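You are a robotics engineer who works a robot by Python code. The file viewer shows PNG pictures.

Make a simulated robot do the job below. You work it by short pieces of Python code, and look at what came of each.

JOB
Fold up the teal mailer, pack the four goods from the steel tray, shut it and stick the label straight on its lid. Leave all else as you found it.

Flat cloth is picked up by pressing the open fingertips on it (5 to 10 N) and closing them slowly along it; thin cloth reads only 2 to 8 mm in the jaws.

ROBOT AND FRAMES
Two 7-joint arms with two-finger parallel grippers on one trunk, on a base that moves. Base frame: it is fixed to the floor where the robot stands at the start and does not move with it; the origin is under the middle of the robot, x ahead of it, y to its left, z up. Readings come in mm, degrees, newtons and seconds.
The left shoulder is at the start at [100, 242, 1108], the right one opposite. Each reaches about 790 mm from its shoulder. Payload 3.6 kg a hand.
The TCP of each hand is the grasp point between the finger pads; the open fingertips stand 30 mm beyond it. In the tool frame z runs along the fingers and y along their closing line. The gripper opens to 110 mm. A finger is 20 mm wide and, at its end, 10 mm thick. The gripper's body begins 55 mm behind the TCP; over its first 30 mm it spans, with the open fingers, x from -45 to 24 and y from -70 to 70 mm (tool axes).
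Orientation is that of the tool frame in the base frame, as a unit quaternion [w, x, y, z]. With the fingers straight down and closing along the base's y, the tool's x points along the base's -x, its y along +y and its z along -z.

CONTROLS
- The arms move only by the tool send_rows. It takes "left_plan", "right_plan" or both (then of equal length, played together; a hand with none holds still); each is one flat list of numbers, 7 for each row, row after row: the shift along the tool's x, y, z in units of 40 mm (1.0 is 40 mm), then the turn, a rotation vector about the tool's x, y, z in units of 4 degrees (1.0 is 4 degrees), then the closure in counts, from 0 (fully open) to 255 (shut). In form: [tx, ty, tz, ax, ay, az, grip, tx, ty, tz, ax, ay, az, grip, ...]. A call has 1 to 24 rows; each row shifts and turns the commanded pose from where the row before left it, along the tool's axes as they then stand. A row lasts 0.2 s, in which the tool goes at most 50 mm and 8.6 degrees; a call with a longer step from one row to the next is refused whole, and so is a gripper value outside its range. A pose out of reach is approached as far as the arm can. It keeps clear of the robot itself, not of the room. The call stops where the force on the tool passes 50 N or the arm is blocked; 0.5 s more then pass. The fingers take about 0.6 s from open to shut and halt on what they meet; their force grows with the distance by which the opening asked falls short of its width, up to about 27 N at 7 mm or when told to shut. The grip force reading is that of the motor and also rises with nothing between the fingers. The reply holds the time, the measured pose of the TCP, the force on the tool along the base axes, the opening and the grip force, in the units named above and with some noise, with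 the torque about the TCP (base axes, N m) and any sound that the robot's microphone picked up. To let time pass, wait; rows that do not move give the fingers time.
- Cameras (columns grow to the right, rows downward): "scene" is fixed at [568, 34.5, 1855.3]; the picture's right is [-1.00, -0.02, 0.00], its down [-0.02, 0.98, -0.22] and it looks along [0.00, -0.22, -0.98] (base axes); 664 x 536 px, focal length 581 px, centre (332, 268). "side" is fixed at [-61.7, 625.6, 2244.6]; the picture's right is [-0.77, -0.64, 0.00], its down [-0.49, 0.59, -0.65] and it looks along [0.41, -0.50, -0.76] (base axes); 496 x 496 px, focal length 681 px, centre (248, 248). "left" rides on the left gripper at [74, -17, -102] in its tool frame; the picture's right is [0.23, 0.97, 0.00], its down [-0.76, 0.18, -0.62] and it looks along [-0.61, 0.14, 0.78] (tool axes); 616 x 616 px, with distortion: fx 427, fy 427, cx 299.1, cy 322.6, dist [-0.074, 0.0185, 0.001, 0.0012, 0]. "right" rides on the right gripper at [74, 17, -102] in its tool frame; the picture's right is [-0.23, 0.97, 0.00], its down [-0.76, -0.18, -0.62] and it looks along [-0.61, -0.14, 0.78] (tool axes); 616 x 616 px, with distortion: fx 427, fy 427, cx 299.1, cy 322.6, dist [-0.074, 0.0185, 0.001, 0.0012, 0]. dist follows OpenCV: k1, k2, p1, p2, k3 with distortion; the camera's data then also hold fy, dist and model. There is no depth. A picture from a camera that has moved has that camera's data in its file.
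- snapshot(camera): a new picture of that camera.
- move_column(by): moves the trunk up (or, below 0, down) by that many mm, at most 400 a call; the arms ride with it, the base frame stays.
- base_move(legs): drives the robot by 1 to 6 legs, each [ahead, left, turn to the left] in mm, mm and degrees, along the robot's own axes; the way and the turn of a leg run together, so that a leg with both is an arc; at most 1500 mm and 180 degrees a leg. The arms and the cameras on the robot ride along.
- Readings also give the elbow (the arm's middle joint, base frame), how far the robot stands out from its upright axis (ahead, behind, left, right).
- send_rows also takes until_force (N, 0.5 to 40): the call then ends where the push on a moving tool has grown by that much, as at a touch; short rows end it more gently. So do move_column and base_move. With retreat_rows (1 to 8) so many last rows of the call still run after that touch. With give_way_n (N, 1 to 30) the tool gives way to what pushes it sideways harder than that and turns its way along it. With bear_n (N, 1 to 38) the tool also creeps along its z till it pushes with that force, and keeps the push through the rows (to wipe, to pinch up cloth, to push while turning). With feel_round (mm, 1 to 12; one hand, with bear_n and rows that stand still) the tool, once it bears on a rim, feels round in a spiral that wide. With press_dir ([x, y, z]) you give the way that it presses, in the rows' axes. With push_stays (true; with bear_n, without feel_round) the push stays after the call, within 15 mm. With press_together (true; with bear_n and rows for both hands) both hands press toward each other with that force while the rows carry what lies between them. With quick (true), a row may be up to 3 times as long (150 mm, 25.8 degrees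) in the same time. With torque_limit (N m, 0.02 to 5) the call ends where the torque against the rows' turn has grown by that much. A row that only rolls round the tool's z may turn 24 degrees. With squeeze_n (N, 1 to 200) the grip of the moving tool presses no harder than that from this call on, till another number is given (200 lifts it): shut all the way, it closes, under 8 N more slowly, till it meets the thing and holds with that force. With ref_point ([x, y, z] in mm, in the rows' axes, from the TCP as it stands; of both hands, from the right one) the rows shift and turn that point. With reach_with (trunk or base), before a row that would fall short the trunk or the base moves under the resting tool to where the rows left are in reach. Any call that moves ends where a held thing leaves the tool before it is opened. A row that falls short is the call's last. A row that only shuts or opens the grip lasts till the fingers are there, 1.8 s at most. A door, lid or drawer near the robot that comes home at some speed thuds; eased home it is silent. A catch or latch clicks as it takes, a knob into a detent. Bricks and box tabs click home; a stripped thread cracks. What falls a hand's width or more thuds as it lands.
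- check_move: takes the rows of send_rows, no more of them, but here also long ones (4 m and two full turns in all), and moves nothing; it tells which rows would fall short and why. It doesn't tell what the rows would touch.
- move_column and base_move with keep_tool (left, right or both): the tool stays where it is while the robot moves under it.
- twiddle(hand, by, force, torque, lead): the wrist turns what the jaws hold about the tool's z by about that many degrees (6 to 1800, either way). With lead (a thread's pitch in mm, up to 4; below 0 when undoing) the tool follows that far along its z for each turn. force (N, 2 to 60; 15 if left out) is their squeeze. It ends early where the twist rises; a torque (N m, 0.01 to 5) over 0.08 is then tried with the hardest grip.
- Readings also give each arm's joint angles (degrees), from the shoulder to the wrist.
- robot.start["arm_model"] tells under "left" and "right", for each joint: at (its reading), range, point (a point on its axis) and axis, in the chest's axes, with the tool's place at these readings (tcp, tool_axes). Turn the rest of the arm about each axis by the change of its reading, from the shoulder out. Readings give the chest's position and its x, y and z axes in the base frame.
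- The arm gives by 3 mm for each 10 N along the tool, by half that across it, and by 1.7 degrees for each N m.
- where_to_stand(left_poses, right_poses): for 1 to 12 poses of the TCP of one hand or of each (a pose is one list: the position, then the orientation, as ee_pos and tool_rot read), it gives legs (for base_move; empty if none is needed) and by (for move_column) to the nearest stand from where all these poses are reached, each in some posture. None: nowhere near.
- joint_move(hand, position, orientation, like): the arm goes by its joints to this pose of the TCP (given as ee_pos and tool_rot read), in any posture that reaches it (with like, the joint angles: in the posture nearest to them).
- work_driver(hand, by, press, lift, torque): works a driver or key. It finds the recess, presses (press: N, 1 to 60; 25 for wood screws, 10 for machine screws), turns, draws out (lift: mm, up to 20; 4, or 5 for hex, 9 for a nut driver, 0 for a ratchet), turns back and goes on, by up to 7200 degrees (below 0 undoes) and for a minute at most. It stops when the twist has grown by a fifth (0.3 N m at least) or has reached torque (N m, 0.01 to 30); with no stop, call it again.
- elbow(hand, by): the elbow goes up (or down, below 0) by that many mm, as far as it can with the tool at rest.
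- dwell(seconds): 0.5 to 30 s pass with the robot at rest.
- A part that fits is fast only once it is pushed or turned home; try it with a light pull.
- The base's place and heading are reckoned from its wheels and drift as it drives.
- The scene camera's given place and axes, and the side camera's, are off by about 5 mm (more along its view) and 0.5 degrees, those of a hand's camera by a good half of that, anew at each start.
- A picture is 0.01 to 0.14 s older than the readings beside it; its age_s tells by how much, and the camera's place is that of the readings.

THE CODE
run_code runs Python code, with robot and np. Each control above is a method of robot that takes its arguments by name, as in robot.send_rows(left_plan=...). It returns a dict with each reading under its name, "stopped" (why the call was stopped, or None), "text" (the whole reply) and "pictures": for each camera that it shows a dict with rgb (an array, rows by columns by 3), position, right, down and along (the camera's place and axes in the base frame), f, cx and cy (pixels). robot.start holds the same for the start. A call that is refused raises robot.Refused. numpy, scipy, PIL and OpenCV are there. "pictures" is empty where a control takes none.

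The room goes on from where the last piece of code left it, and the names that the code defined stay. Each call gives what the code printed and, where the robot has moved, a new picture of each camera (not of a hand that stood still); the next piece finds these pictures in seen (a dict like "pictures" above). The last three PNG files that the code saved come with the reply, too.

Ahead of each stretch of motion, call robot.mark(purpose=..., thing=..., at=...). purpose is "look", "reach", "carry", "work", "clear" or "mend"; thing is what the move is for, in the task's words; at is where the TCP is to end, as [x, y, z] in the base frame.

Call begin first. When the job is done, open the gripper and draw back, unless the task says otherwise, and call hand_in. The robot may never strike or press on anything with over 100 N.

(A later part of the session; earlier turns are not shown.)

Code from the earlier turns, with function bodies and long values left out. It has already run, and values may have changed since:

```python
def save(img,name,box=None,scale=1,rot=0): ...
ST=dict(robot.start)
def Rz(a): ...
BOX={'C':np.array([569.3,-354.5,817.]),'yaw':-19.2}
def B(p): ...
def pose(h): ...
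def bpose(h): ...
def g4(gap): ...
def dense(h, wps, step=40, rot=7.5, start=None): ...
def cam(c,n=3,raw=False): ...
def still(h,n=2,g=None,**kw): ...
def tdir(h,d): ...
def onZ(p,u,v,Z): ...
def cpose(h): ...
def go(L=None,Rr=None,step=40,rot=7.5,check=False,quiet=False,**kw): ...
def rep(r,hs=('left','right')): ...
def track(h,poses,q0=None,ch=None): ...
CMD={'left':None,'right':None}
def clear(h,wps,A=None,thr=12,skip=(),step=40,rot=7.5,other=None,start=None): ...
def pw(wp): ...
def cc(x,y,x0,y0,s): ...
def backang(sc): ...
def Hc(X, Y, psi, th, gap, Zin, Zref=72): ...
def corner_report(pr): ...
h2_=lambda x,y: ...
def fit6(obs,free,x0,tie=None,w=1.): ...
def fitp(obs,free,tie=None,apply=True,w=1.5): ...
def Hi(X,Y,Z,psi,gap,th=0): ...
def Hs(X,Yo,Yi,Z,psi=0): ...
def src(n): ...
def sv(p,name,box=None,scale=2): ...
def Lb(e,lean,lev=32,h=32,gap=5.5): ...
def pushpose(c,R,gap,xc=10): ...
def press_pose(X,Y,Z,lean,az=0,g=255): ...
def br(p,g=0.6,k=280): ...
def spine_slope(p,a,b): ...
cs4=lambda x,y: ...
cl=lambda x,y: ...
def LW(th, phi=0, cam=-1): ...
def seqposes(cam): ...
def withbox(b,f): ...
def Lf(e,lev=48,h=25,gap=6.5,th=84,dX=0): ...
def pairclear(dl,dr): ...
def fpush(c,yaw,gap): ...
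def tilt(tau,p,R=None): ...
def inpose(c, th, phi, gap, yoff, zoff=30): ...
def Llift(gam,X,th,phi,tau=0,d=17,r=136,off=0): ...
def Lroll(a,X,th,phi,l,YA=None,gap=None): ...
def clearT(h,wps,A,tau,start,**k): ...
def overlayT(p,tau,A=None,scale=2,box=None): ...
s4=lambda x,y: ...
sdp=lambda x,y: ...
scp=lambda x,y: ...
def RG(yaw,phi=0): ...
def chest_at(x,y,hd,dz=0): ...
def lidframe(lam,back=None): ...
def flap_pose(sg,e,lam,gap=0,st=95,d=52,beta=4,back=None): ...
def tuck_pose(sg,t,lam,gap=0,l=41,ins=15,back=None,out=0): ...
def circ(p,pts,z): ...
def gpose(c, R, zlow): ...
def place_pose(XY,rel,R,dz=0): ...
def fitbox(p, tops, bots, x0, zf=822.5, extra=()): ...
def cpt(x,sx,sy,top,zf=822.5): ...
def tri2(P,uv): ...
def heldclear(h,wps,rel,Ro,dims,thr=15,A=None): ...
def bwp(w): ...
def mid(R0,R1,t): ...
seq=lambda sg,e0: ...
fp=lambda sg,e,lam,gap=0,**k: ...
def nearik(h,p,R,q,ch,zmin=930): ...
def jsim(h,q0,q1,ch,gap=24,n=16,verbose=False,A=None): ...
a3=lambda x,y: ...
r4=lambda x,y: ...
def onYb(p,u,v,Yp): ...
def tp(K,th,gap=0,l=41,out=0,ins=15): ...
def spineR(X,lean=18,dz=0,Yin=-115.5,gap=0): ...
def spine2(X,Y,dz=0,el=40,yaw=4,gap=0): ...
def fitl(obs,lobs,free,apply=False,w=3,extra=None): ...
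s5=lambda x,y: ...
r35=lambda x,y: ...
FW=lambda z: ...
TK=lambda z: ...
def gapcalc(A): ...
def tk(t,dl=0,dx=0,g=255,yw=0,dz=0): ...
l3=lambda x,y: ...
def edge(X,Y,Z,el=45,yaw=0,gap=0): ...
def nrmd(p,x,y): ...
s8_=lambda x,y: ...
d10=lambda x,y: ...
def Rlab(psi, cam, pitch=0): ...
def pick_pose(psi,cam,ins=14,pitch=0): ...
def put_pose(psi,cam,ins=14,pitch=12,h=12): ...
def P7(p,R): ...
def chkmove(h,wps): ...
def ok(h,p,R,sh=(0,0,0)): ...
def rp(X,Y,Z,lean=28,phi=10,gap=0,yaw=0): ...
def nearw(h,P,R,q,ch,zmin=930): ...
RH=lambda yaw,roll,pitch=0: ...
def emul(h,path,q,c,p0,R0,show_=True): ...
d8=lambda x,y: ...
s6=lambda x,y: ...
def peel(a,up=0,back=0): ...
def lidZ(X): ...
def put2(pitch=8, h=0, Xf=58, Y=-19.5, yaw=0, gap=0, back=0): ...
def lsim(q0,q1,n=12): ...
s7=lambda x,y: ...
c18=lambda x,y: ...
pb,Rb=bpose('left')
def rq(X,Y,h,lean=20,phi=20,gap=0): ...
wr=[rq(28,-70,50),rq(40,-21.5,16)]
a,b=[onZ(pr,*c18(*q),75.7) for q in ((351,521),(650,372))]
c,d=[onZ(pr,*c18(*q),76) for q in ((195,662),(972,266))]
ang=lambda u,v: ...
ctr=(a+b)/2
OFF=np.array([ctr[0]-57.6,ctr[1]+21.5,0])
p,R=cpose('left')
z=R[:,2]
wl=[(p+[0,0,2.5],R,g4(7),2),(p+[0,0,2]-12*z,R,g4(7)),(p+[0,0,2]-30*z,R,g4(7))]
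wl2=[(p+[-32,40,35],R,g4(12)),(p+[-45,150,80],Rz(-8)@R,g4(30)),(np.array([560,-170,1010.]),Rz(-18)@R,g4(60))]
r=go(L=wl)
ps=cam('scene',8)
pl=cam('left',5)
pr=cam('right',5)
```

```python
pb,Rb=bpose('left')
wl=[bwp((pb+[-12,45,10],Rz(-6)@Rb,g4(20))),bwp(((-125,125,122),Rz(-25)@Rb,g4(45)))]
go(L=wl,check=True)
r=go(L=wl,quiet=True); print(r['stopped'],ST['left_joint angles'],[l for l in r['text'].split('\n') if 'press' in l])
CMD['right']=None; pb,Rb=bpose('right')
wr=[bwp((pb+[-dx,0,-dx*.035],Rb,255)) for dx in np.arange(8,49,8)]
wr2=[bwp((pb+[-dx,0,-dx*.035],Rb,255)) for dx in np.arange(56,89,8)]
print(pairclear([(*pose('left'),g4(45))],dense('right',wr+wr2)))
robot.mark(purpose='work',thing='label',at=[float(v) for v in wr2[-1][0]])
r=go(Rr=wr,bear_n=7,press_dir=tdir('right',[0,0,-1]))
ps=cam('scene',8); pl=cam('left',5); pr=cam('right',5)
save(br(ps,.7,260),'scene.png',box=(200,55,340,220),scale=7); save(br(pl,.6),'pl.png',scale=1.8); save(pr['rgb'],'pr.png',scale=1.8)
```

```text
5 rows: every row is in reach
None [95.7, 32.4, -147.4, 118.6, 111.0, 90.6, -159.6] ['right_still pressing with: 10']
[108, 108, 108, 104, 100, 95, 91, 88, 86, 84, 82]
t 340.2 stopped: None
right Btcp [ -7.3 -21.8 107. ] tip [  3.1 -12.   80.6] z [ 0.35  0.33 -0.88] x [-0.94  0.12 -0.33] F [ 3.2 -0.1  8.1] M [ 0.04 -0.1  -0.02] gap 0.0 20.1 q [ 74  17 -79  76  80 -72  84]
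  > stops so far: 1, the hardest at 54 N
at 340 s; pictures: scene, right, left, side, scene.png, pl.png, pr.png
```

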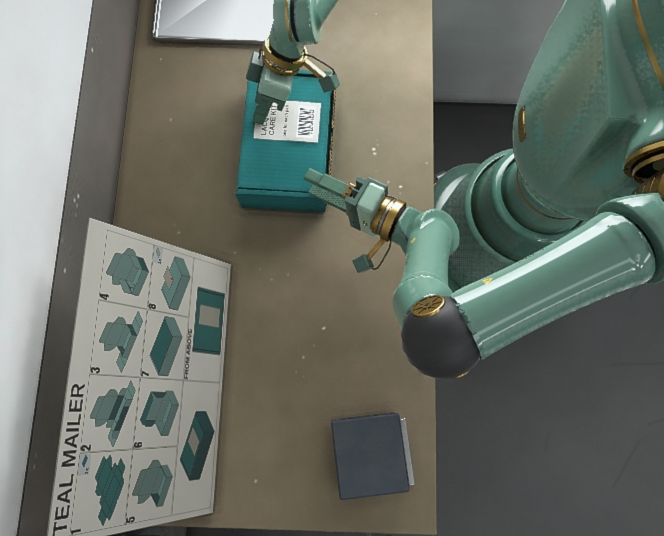

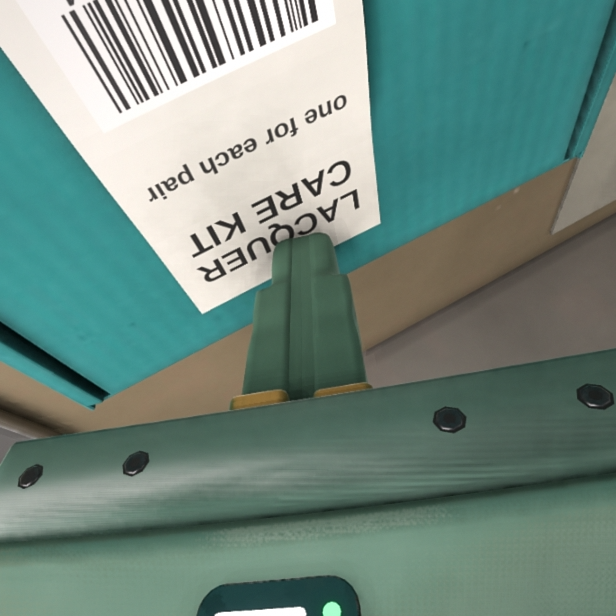

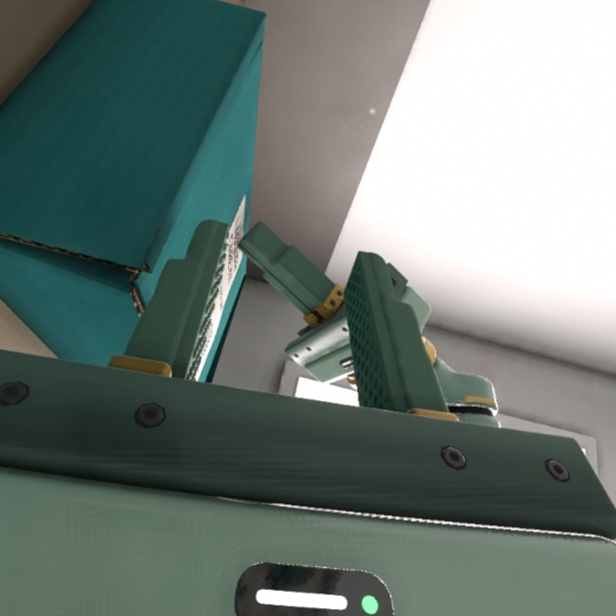

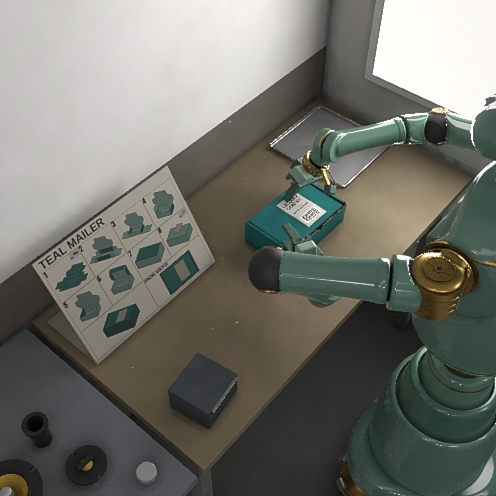

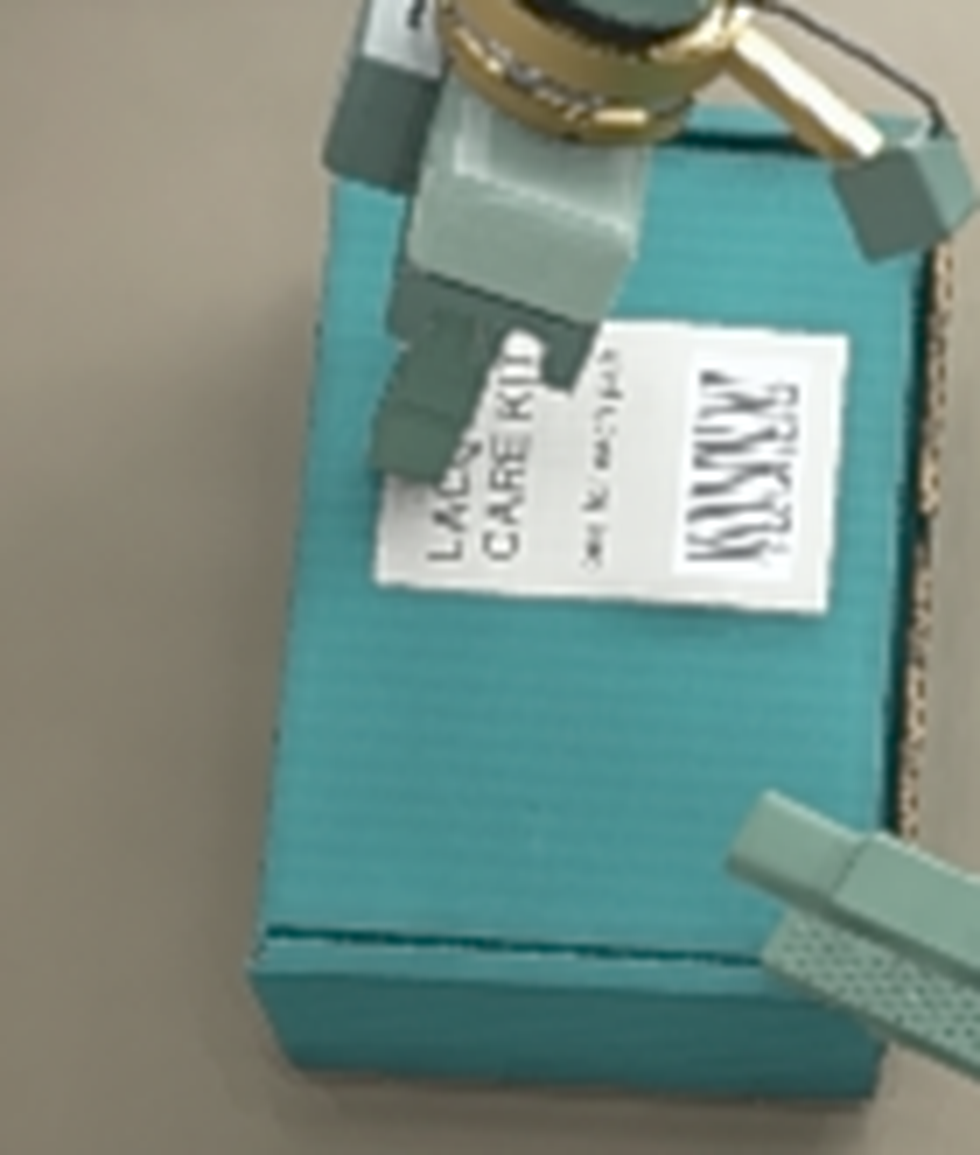

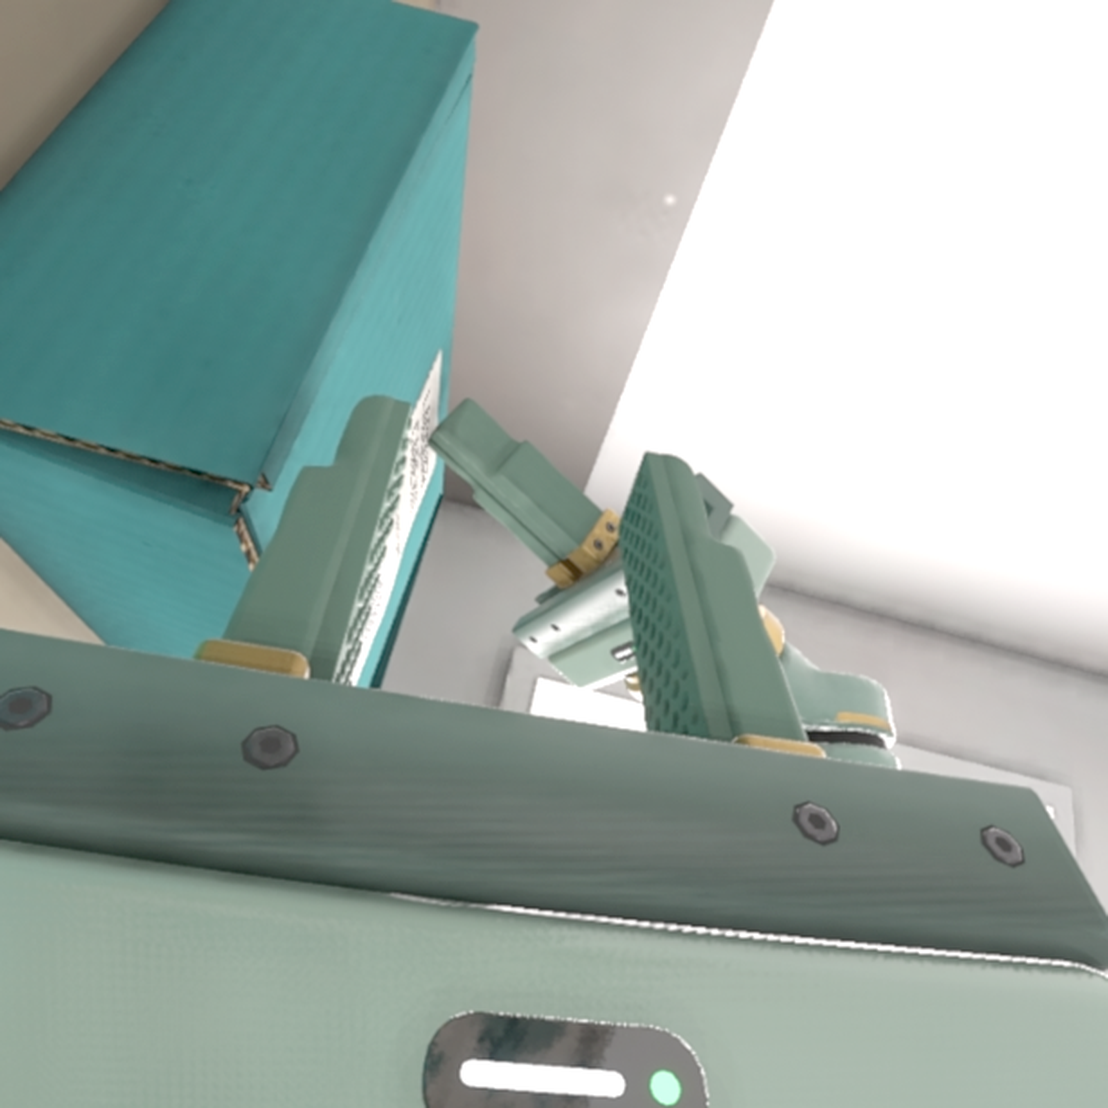

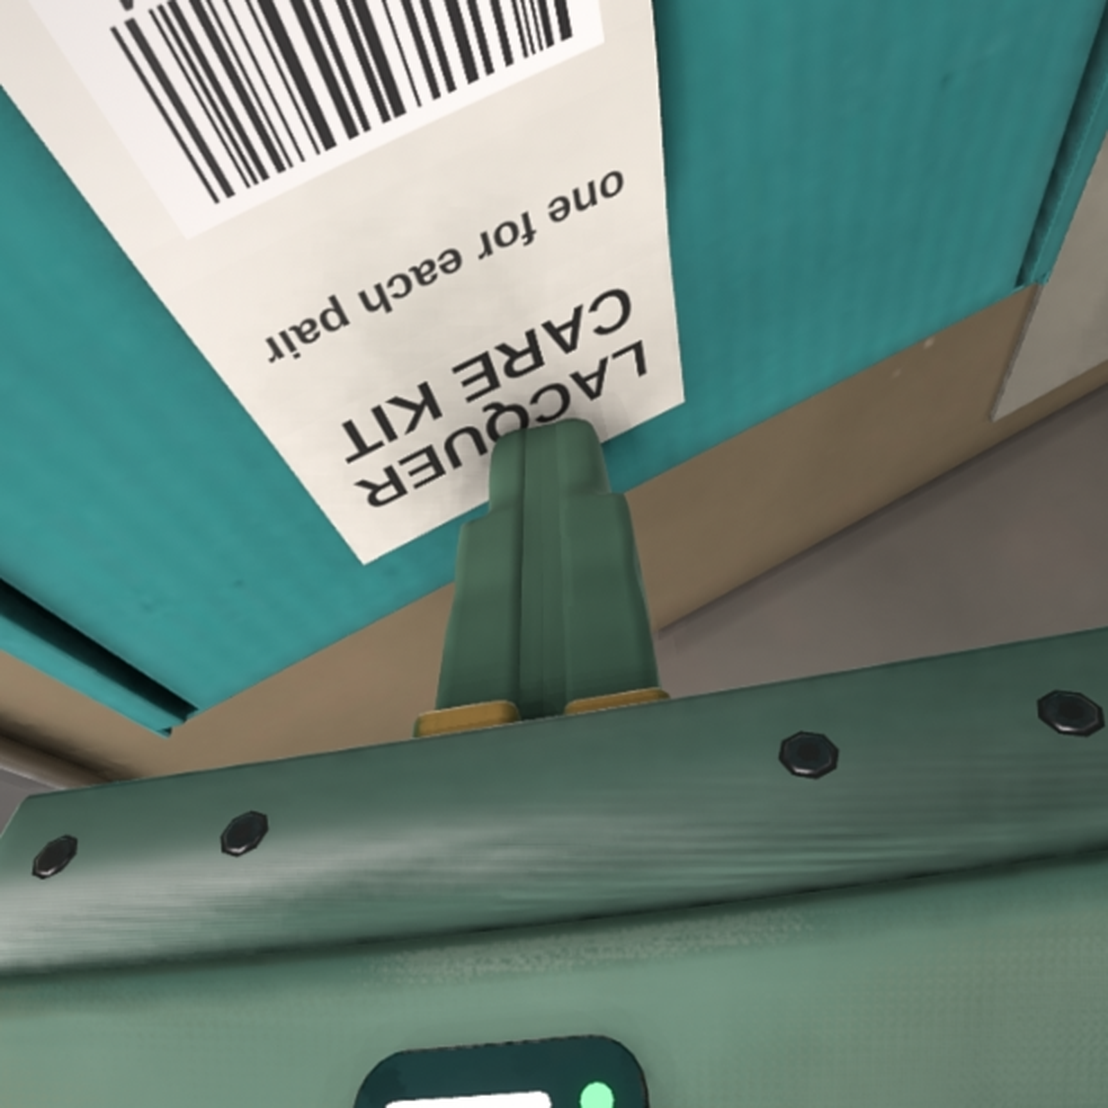

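```python
s7=lambda x,y: cc(x,y,200,55,7)
oS=[(ps,*s7(248,968),'oL',77,194.3,-1),(ps,*s7(297,1068),'oL',77,119.5,-1),(ps,*s7(872,1100),'oL',-77,119.5,-1)]
lS=[(ps,*s7(943,260))+FW(.5),(ps,*s7(908,800))+FW(.5),(ps,*s7(333,200),'lid',(149.5,-100,-1),(149.5,100,-1)),(ps,*s7(262,900),'lid',(149.5,-100,-1),(149.5,100,-1))]
BOX['C']=BOX['C']+Rz(BOX['yaw'])@[-47,0,0]; fitl(oS,lS,[],apply=True)
print([onZ(ps,*s7(*a),z).round(1) for a,z in (((374,583),75.7),((826,613),73),((850,337),73))])
a,b=[onZ(pr,*c18(*q),75.7) for q in ((365,565),(684,402))]; ctr=(a+b)/2; print(ctr)
def dab(X,h,phi=20,gap=38):
    R=RG(0,phi); return bwp((np.array([X+ctr[0]-57.6,ctr[1],lidZ(X)+h])-R@[10,0,30],R,g4(gap)))
CMD['right']=None; pb,Rb=bpose('right')
wr=[bwp((pb+[0,0,12],Rb,255)),dab(39,12)]
allw=wr+[dab(39,0),dab(39,8),dab(0,8),dab(0,0),dab(0,8),dab(-39,8),dab(-39,0)]
print(pairclear([(*pose('left'),g4(45))],dense('right',allw)))
go(Rr=allw,check=True); track('right',[(str(i),B(w[0]),Rz(-BOX['yaw'])@w[1]) for i,w in enumerate(allw[1::2])])
```

```text
C [ 659.8 -429.2] yaw -2.17 {}
 res [ 0.3  0.6 -0.1 -0.5  0.2 -0.2] [-0.1 -0.4  0.3 -0.1]
[array([55.8, 16.6, 75.7]), array([-59.2,  16.4,  73. ]), array([-60.2, -60.6,  73. ])]
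[ 52.74 -19.74  75.7 ]
[99, 91, 82, 75, 72, 74, 60, 60, 60, 61, 60]
11 rows: every row is in reach
0 jump 19 m30 [ 82   8 -87  70  85 -92  94] elbow [ 465. -686. 1147.]
1 jump 0 m30 [ 82   8 -87  70  85 -92  94] elbow [ 465. -685. 1144.]
2 jump 11 m34 [ 80  11 -88  81  84 -96 103] elbow [ 460. -704. 1134.]
3 jump 10 m36 [  81   14  -91   91   85 -100  112] elbow [ 460. -719. 1139.]
at 340 s; pictures: scene, side
```

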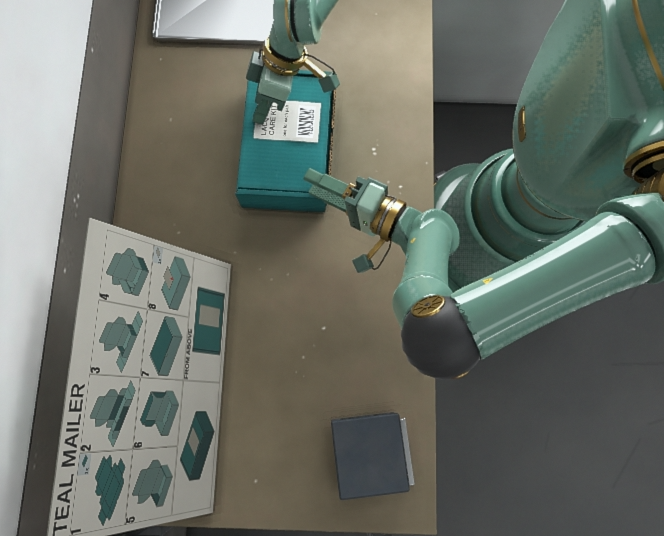

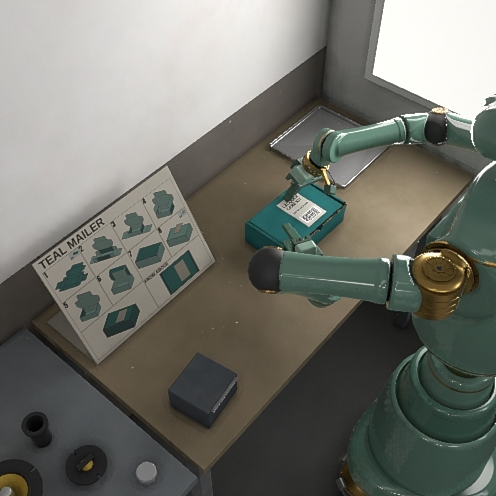

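```python
def press(X):
    CMD['right']=None
    r=go(Rr=[dab(X,-7)],until_force=4,quiet=True); p,R=bpose('right'); print('touch',bool(r['stopped']),(p+R@[10,0,30]).round(1))
    if r['stopped']:
        r=still('right',4,bear_n=14,press_dir=tdir('right',[0,0,-1])); p,R=bpose('right'); print('  at',(p+R@[10,0,30]).round(1),ST['right_mean force'])
    CMD['right']=None; return r
robot.mark(purpose='work',thing='label',at=[float(v) for v in dab(39,0)[0]])
r=go(Rr=wr,quiet=True); p,R=bpose('right'); print((p+R@[10,0,30]).round(1),ST['right_force'])
press(39)
robot.mark(purpose='work',thing='label',at=[float(v) for v in dab(0,0)[0]])
r=go(Rr=[dab(39,12),dab(0,11)],quiet=True); p,R=bpose('right'); print((p+R@[10,0,30]).round(1),ST['right_force'])
press(0)
pr=cam('right',5); save(pr['rgb'],'pr.png',scale=1.8)
```

```text
[ 31.9 -19.4  83.7] [0.4, 0.0, -0.8]
touch True [ 32.3 -20.4  76.4]
t 343.5 stopped: None
right Btcp [ 31.3 -20.3 105.5] tip [ 41.6 -20.2  77.3] z [ 0.34  0.   -0.94] x [-0.94 -0.   -0.34] F [-1.8 -1.6 15.9] M [-0.05  0.04  0.05] gap 38.0 0.0 q [ 80   7 -86  69  83 -92  93]
  > stops so far: 1, the hardest at 54 N
  at [ 32.2 -20.3  73.9] [-1.11, -1.13, 11.85]
[ -5.1 -19.8  79.6] [0.8, 0.0, 0.4]
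touch True [ -5.2 -19.1  75.2]
t 346.4 stopped: None
right Btcp [ -5.6 -19.5 106.1] tip [  4.8 -19.5  77.9] z [ 0.34  0.   -0.94] x [-0.94  0.   -0.34] F [ 0.6 -1.7 15.9] M [-0.03 -0.01  0.01] gap 38.0 0.0 q [ 79  11 -88  80  83 -96 102]
  > stops so far: 1, the hardest at 54 N
  at [ -4.6 -19.5  74.5] [0.03, -0.97, 11.81]
at 346 s; pictures: scene, right, side, pr.png
```

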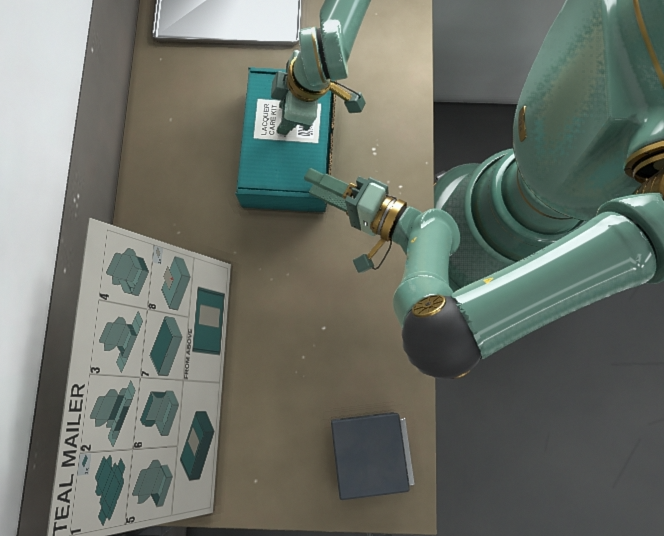

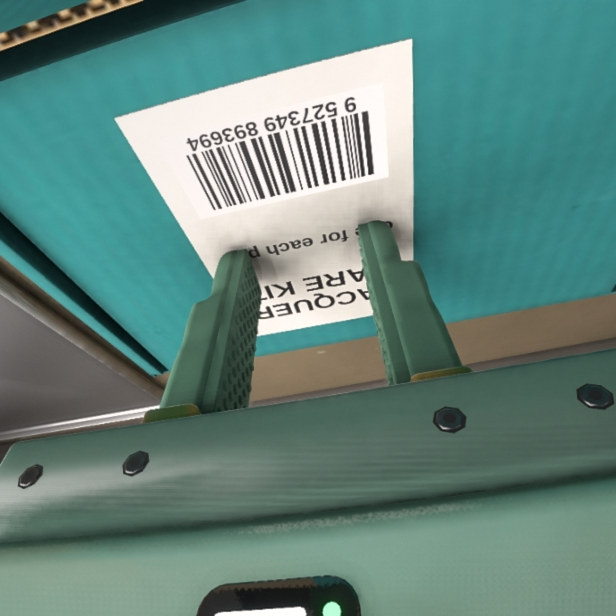

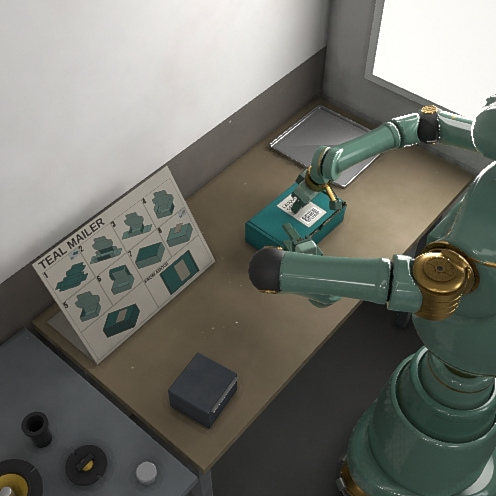

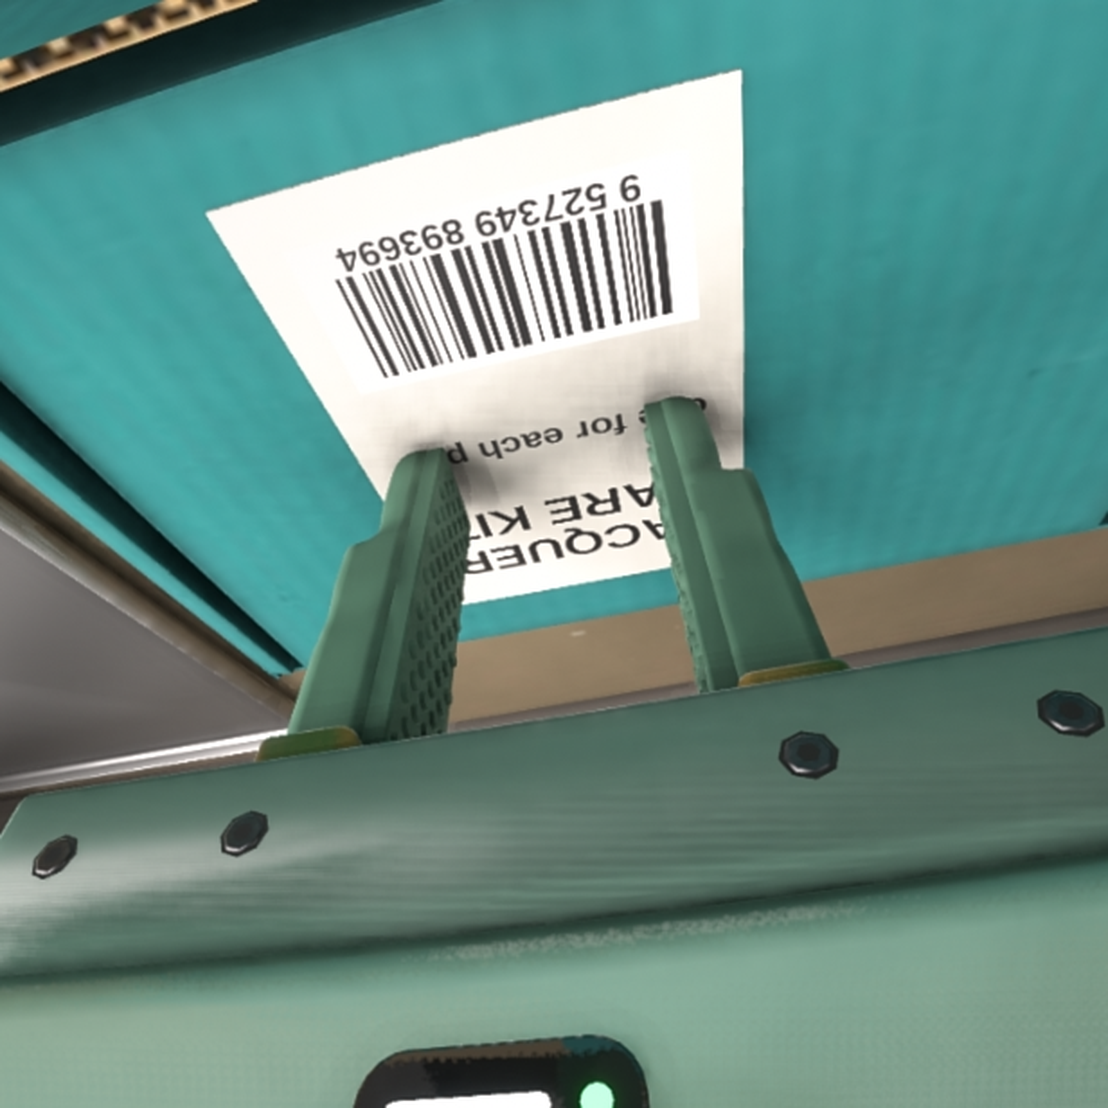

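```python
robot.mark(purpose='work',thing='label',at=[float(v) for v in dab(-40,0)[0]])
r=go(Rr=[dab(0,14),dab(-40,13)],quiet=True); p,R=bpose('right'); print((p+R@[10,0,30]).round(1),ST['right_force'])
press(-40)
pr=cam('right',5); save(pr['rgb'],'pr.png',scale=1.8); pl=cam('left',5); save(br(pl,.6),'pl.png',scale=1.8)
```

```text
[-43.5 -21.4  79.1] [0.3, 0.3, 0.3]
touch True [-42.7 -21.3  73.7]
t 349.4 stopped: None
right Btcp [-43.5 -21.2 105.1] tip [-33.3 -21.2  76.9] z [ 0.34  0.   -0.94] x [-0.94 -0.   -0.34] F [ 1.6 -1.2 14.8] M [-0.09 -0.09  0.01] gap 37.7 0.1 q [  79   14  -89   90   84 -100  111]
  > stops so far: 1, the hardest at 54 N
  at [-42.7 -21.2  73.5] [1.38, -1.09, 10.91]
at 349 s; pictures: scene, right, side, pr.png, pl.png
```

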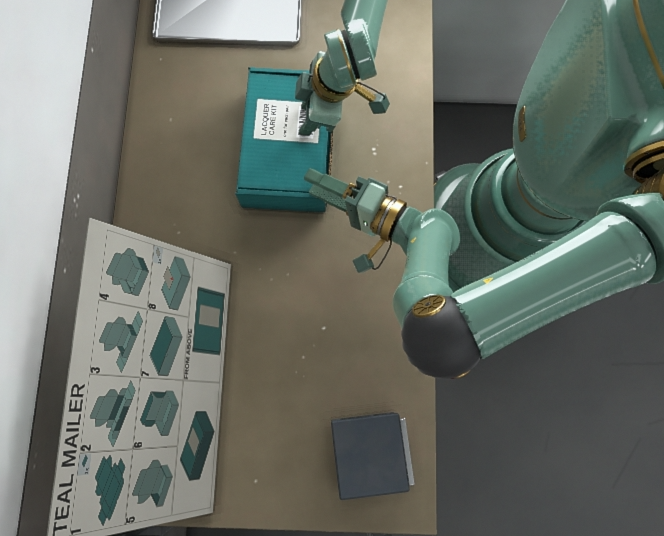

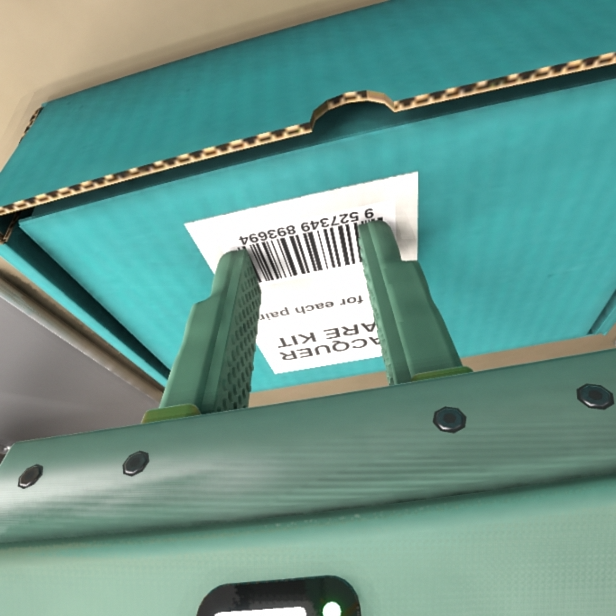

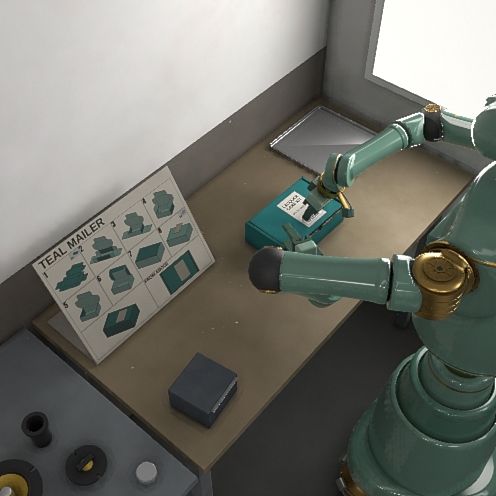

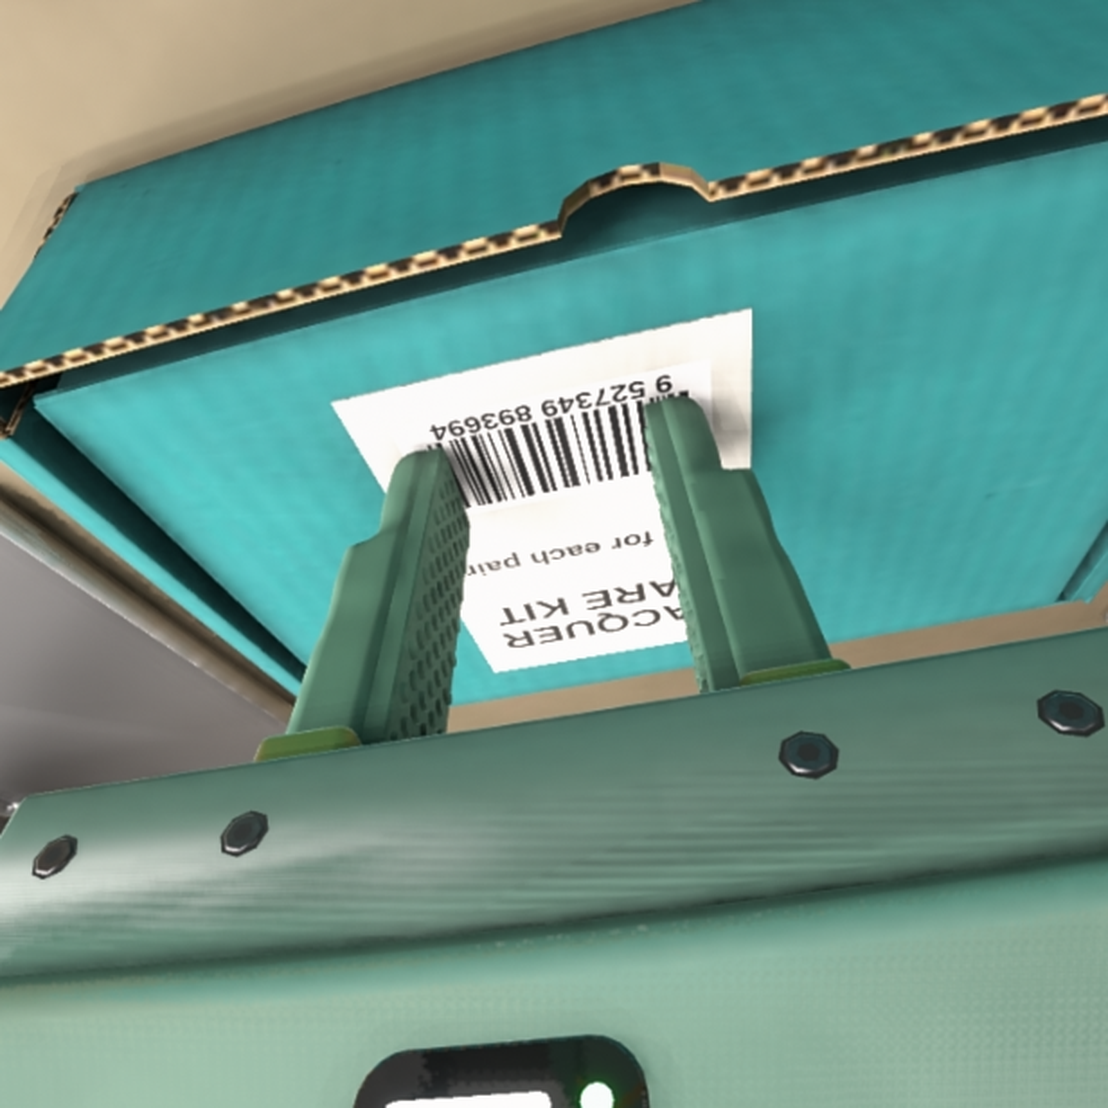

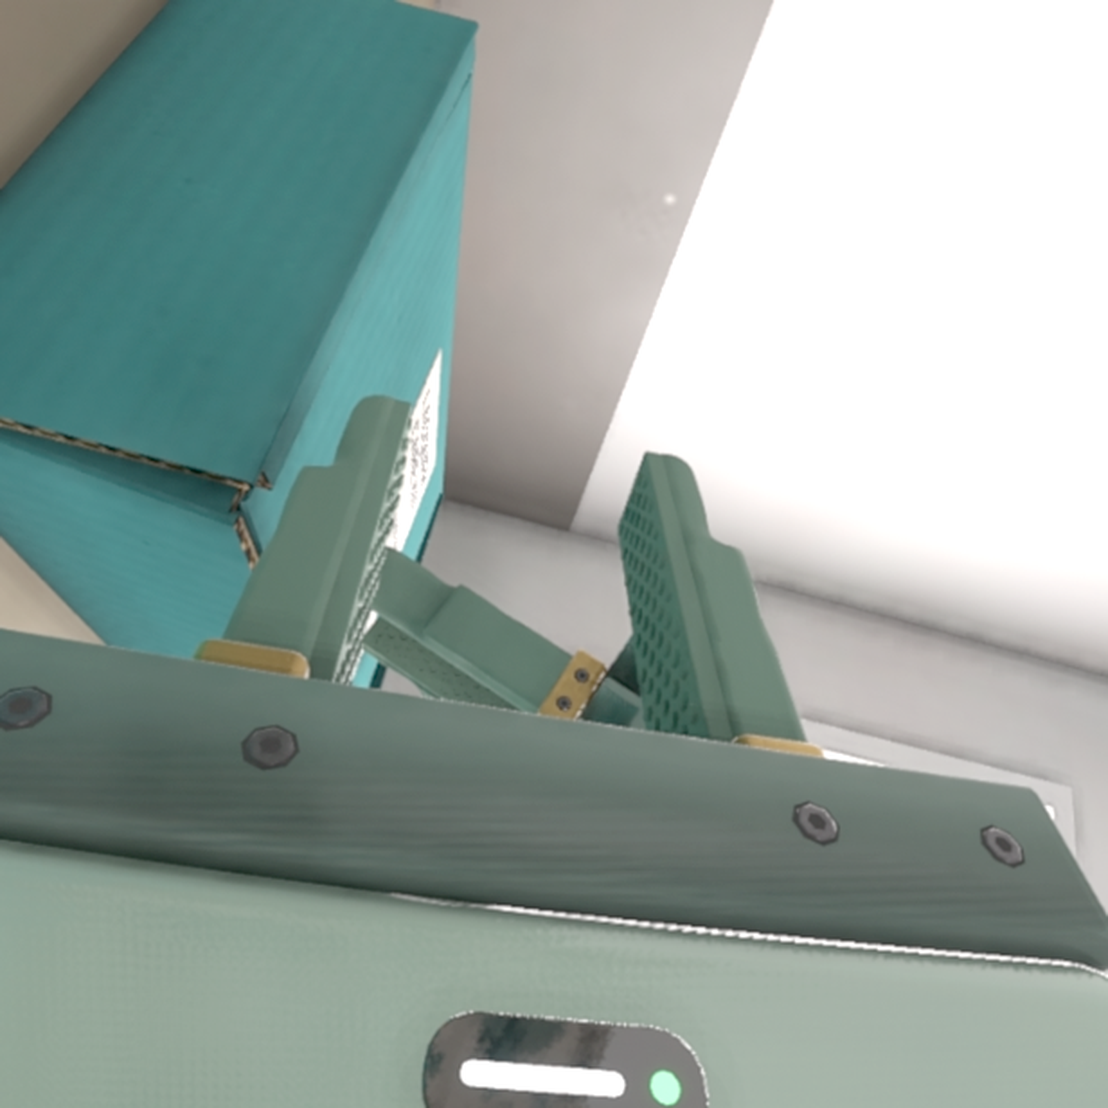

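```python
CMD['right']=None; pb,Rb=bpose('right'); plb,Rlb=bpose('left')
wr=[bwp((pb+[0,0,28],Rb,g4(38))),bwp((pb+[-5,-25,85],Rb,g4(75))),bwp((pb+[-12,-70,135],Rb,0))]
wl=[bwp((plb+[-2,14,26],Rlb,g4(45))),bwp((plb+[-5,55,65],Rz(-5)@Rlb,g4(80))),bwp((plb+[-8,115,100],Rz(-12)@Rlb,0))]
clear('left',wl,thr=15); clear('right',wr,thr=15); print(pairclear(dense('left',wl),dense('right',wr)))
track('right',[(str(i),B(w[0]),Rz(-BOX['yaw'])@w[1]) for i,w in enumerate(wr)])
go(L=wl,Rr=wr,check=True)
```

```text
left 5 rows; near: {}
right 5 rows; near: {}
[75, 106, 138, 186, 228]
0 jump 4 m37 [  81   14  -88   92   88 -103  112] elbow [ 459. -721. 1145.]
1 jump 9 m42 [  89   19  -87   99   98 -107  115] elbow [ 461. -748. 1187.]
2 jump 8 m37 [  96   28  -86  106  106 -109  115] elbow [ 448. -791. 1223.]
5 rows: every row is in reach
at 349 s; pictures: scene, side
```

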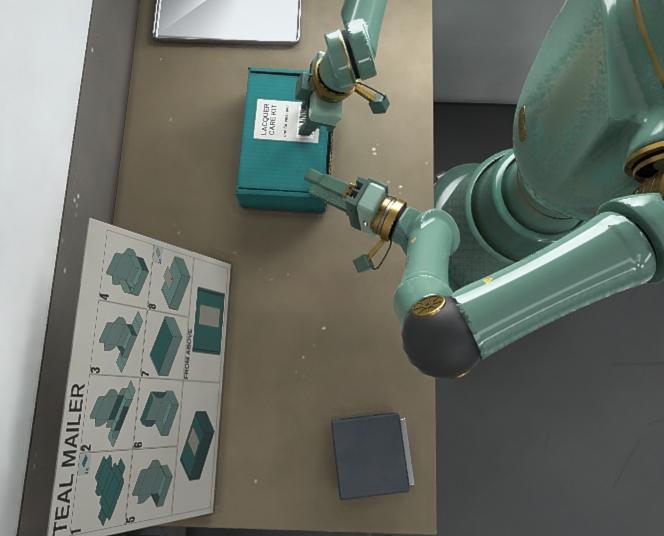

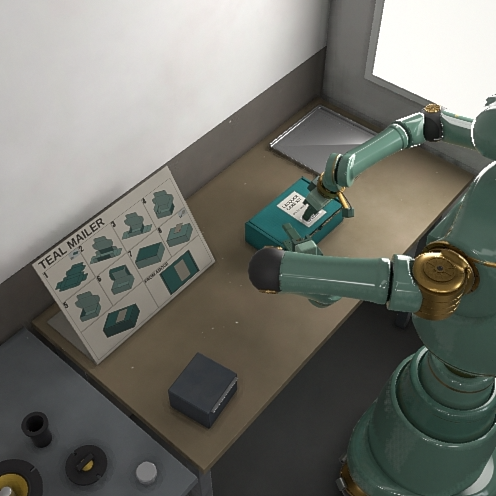

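```python
robot.mark(purpose='clear',thing='mailer',at=[float(v) for v in wr[-1][0]])
r=go(L=wl,Rr=wr); print(ST['right_elbow'])
ps=cam('scene',8); pd_=cam('side',8); pr=cam('right',5)
save(br(ps,.7,260),'scene.png',box=(220,55,350,220),scale=7); save(br(pd_,.7,260),'side.png',box=(235,165,355,275),scale=8); save(pr['rgb'],'pr.png',scale=1.8)
```

```text
t 351.2 stopped: None
left Btcp [-86.5 236.7 225. ] tip [-62.9 218.8 220.9] z [ 0.79 -0.6  -0.14] x [0.61 0.8  0.  ] F [-0.1 -0.2 -0.5] M [0.03 0.   0.  ] gap 109.7 0.1 q [ 102   78 -129  125   98   27 -128]
right Btcp [-55.5 -90.9 234. ] tip [-45.3 -91.  205.8] z [ 0.34 -0.   -0.94] x [-0.94 -0.   -0.34] F [-0.1  0.5  0.3] M [-0.01 -0.01  0.01] gap 109.9 0.0 q [  94   27  -85  107  106 -111  116]
  > stops so far: 1, the hardest at 54 N
[450.9, -792.7, 1213.2]
at 351 s; pictures: scene, right, left, side, scene.png, side.png, pr.png
```

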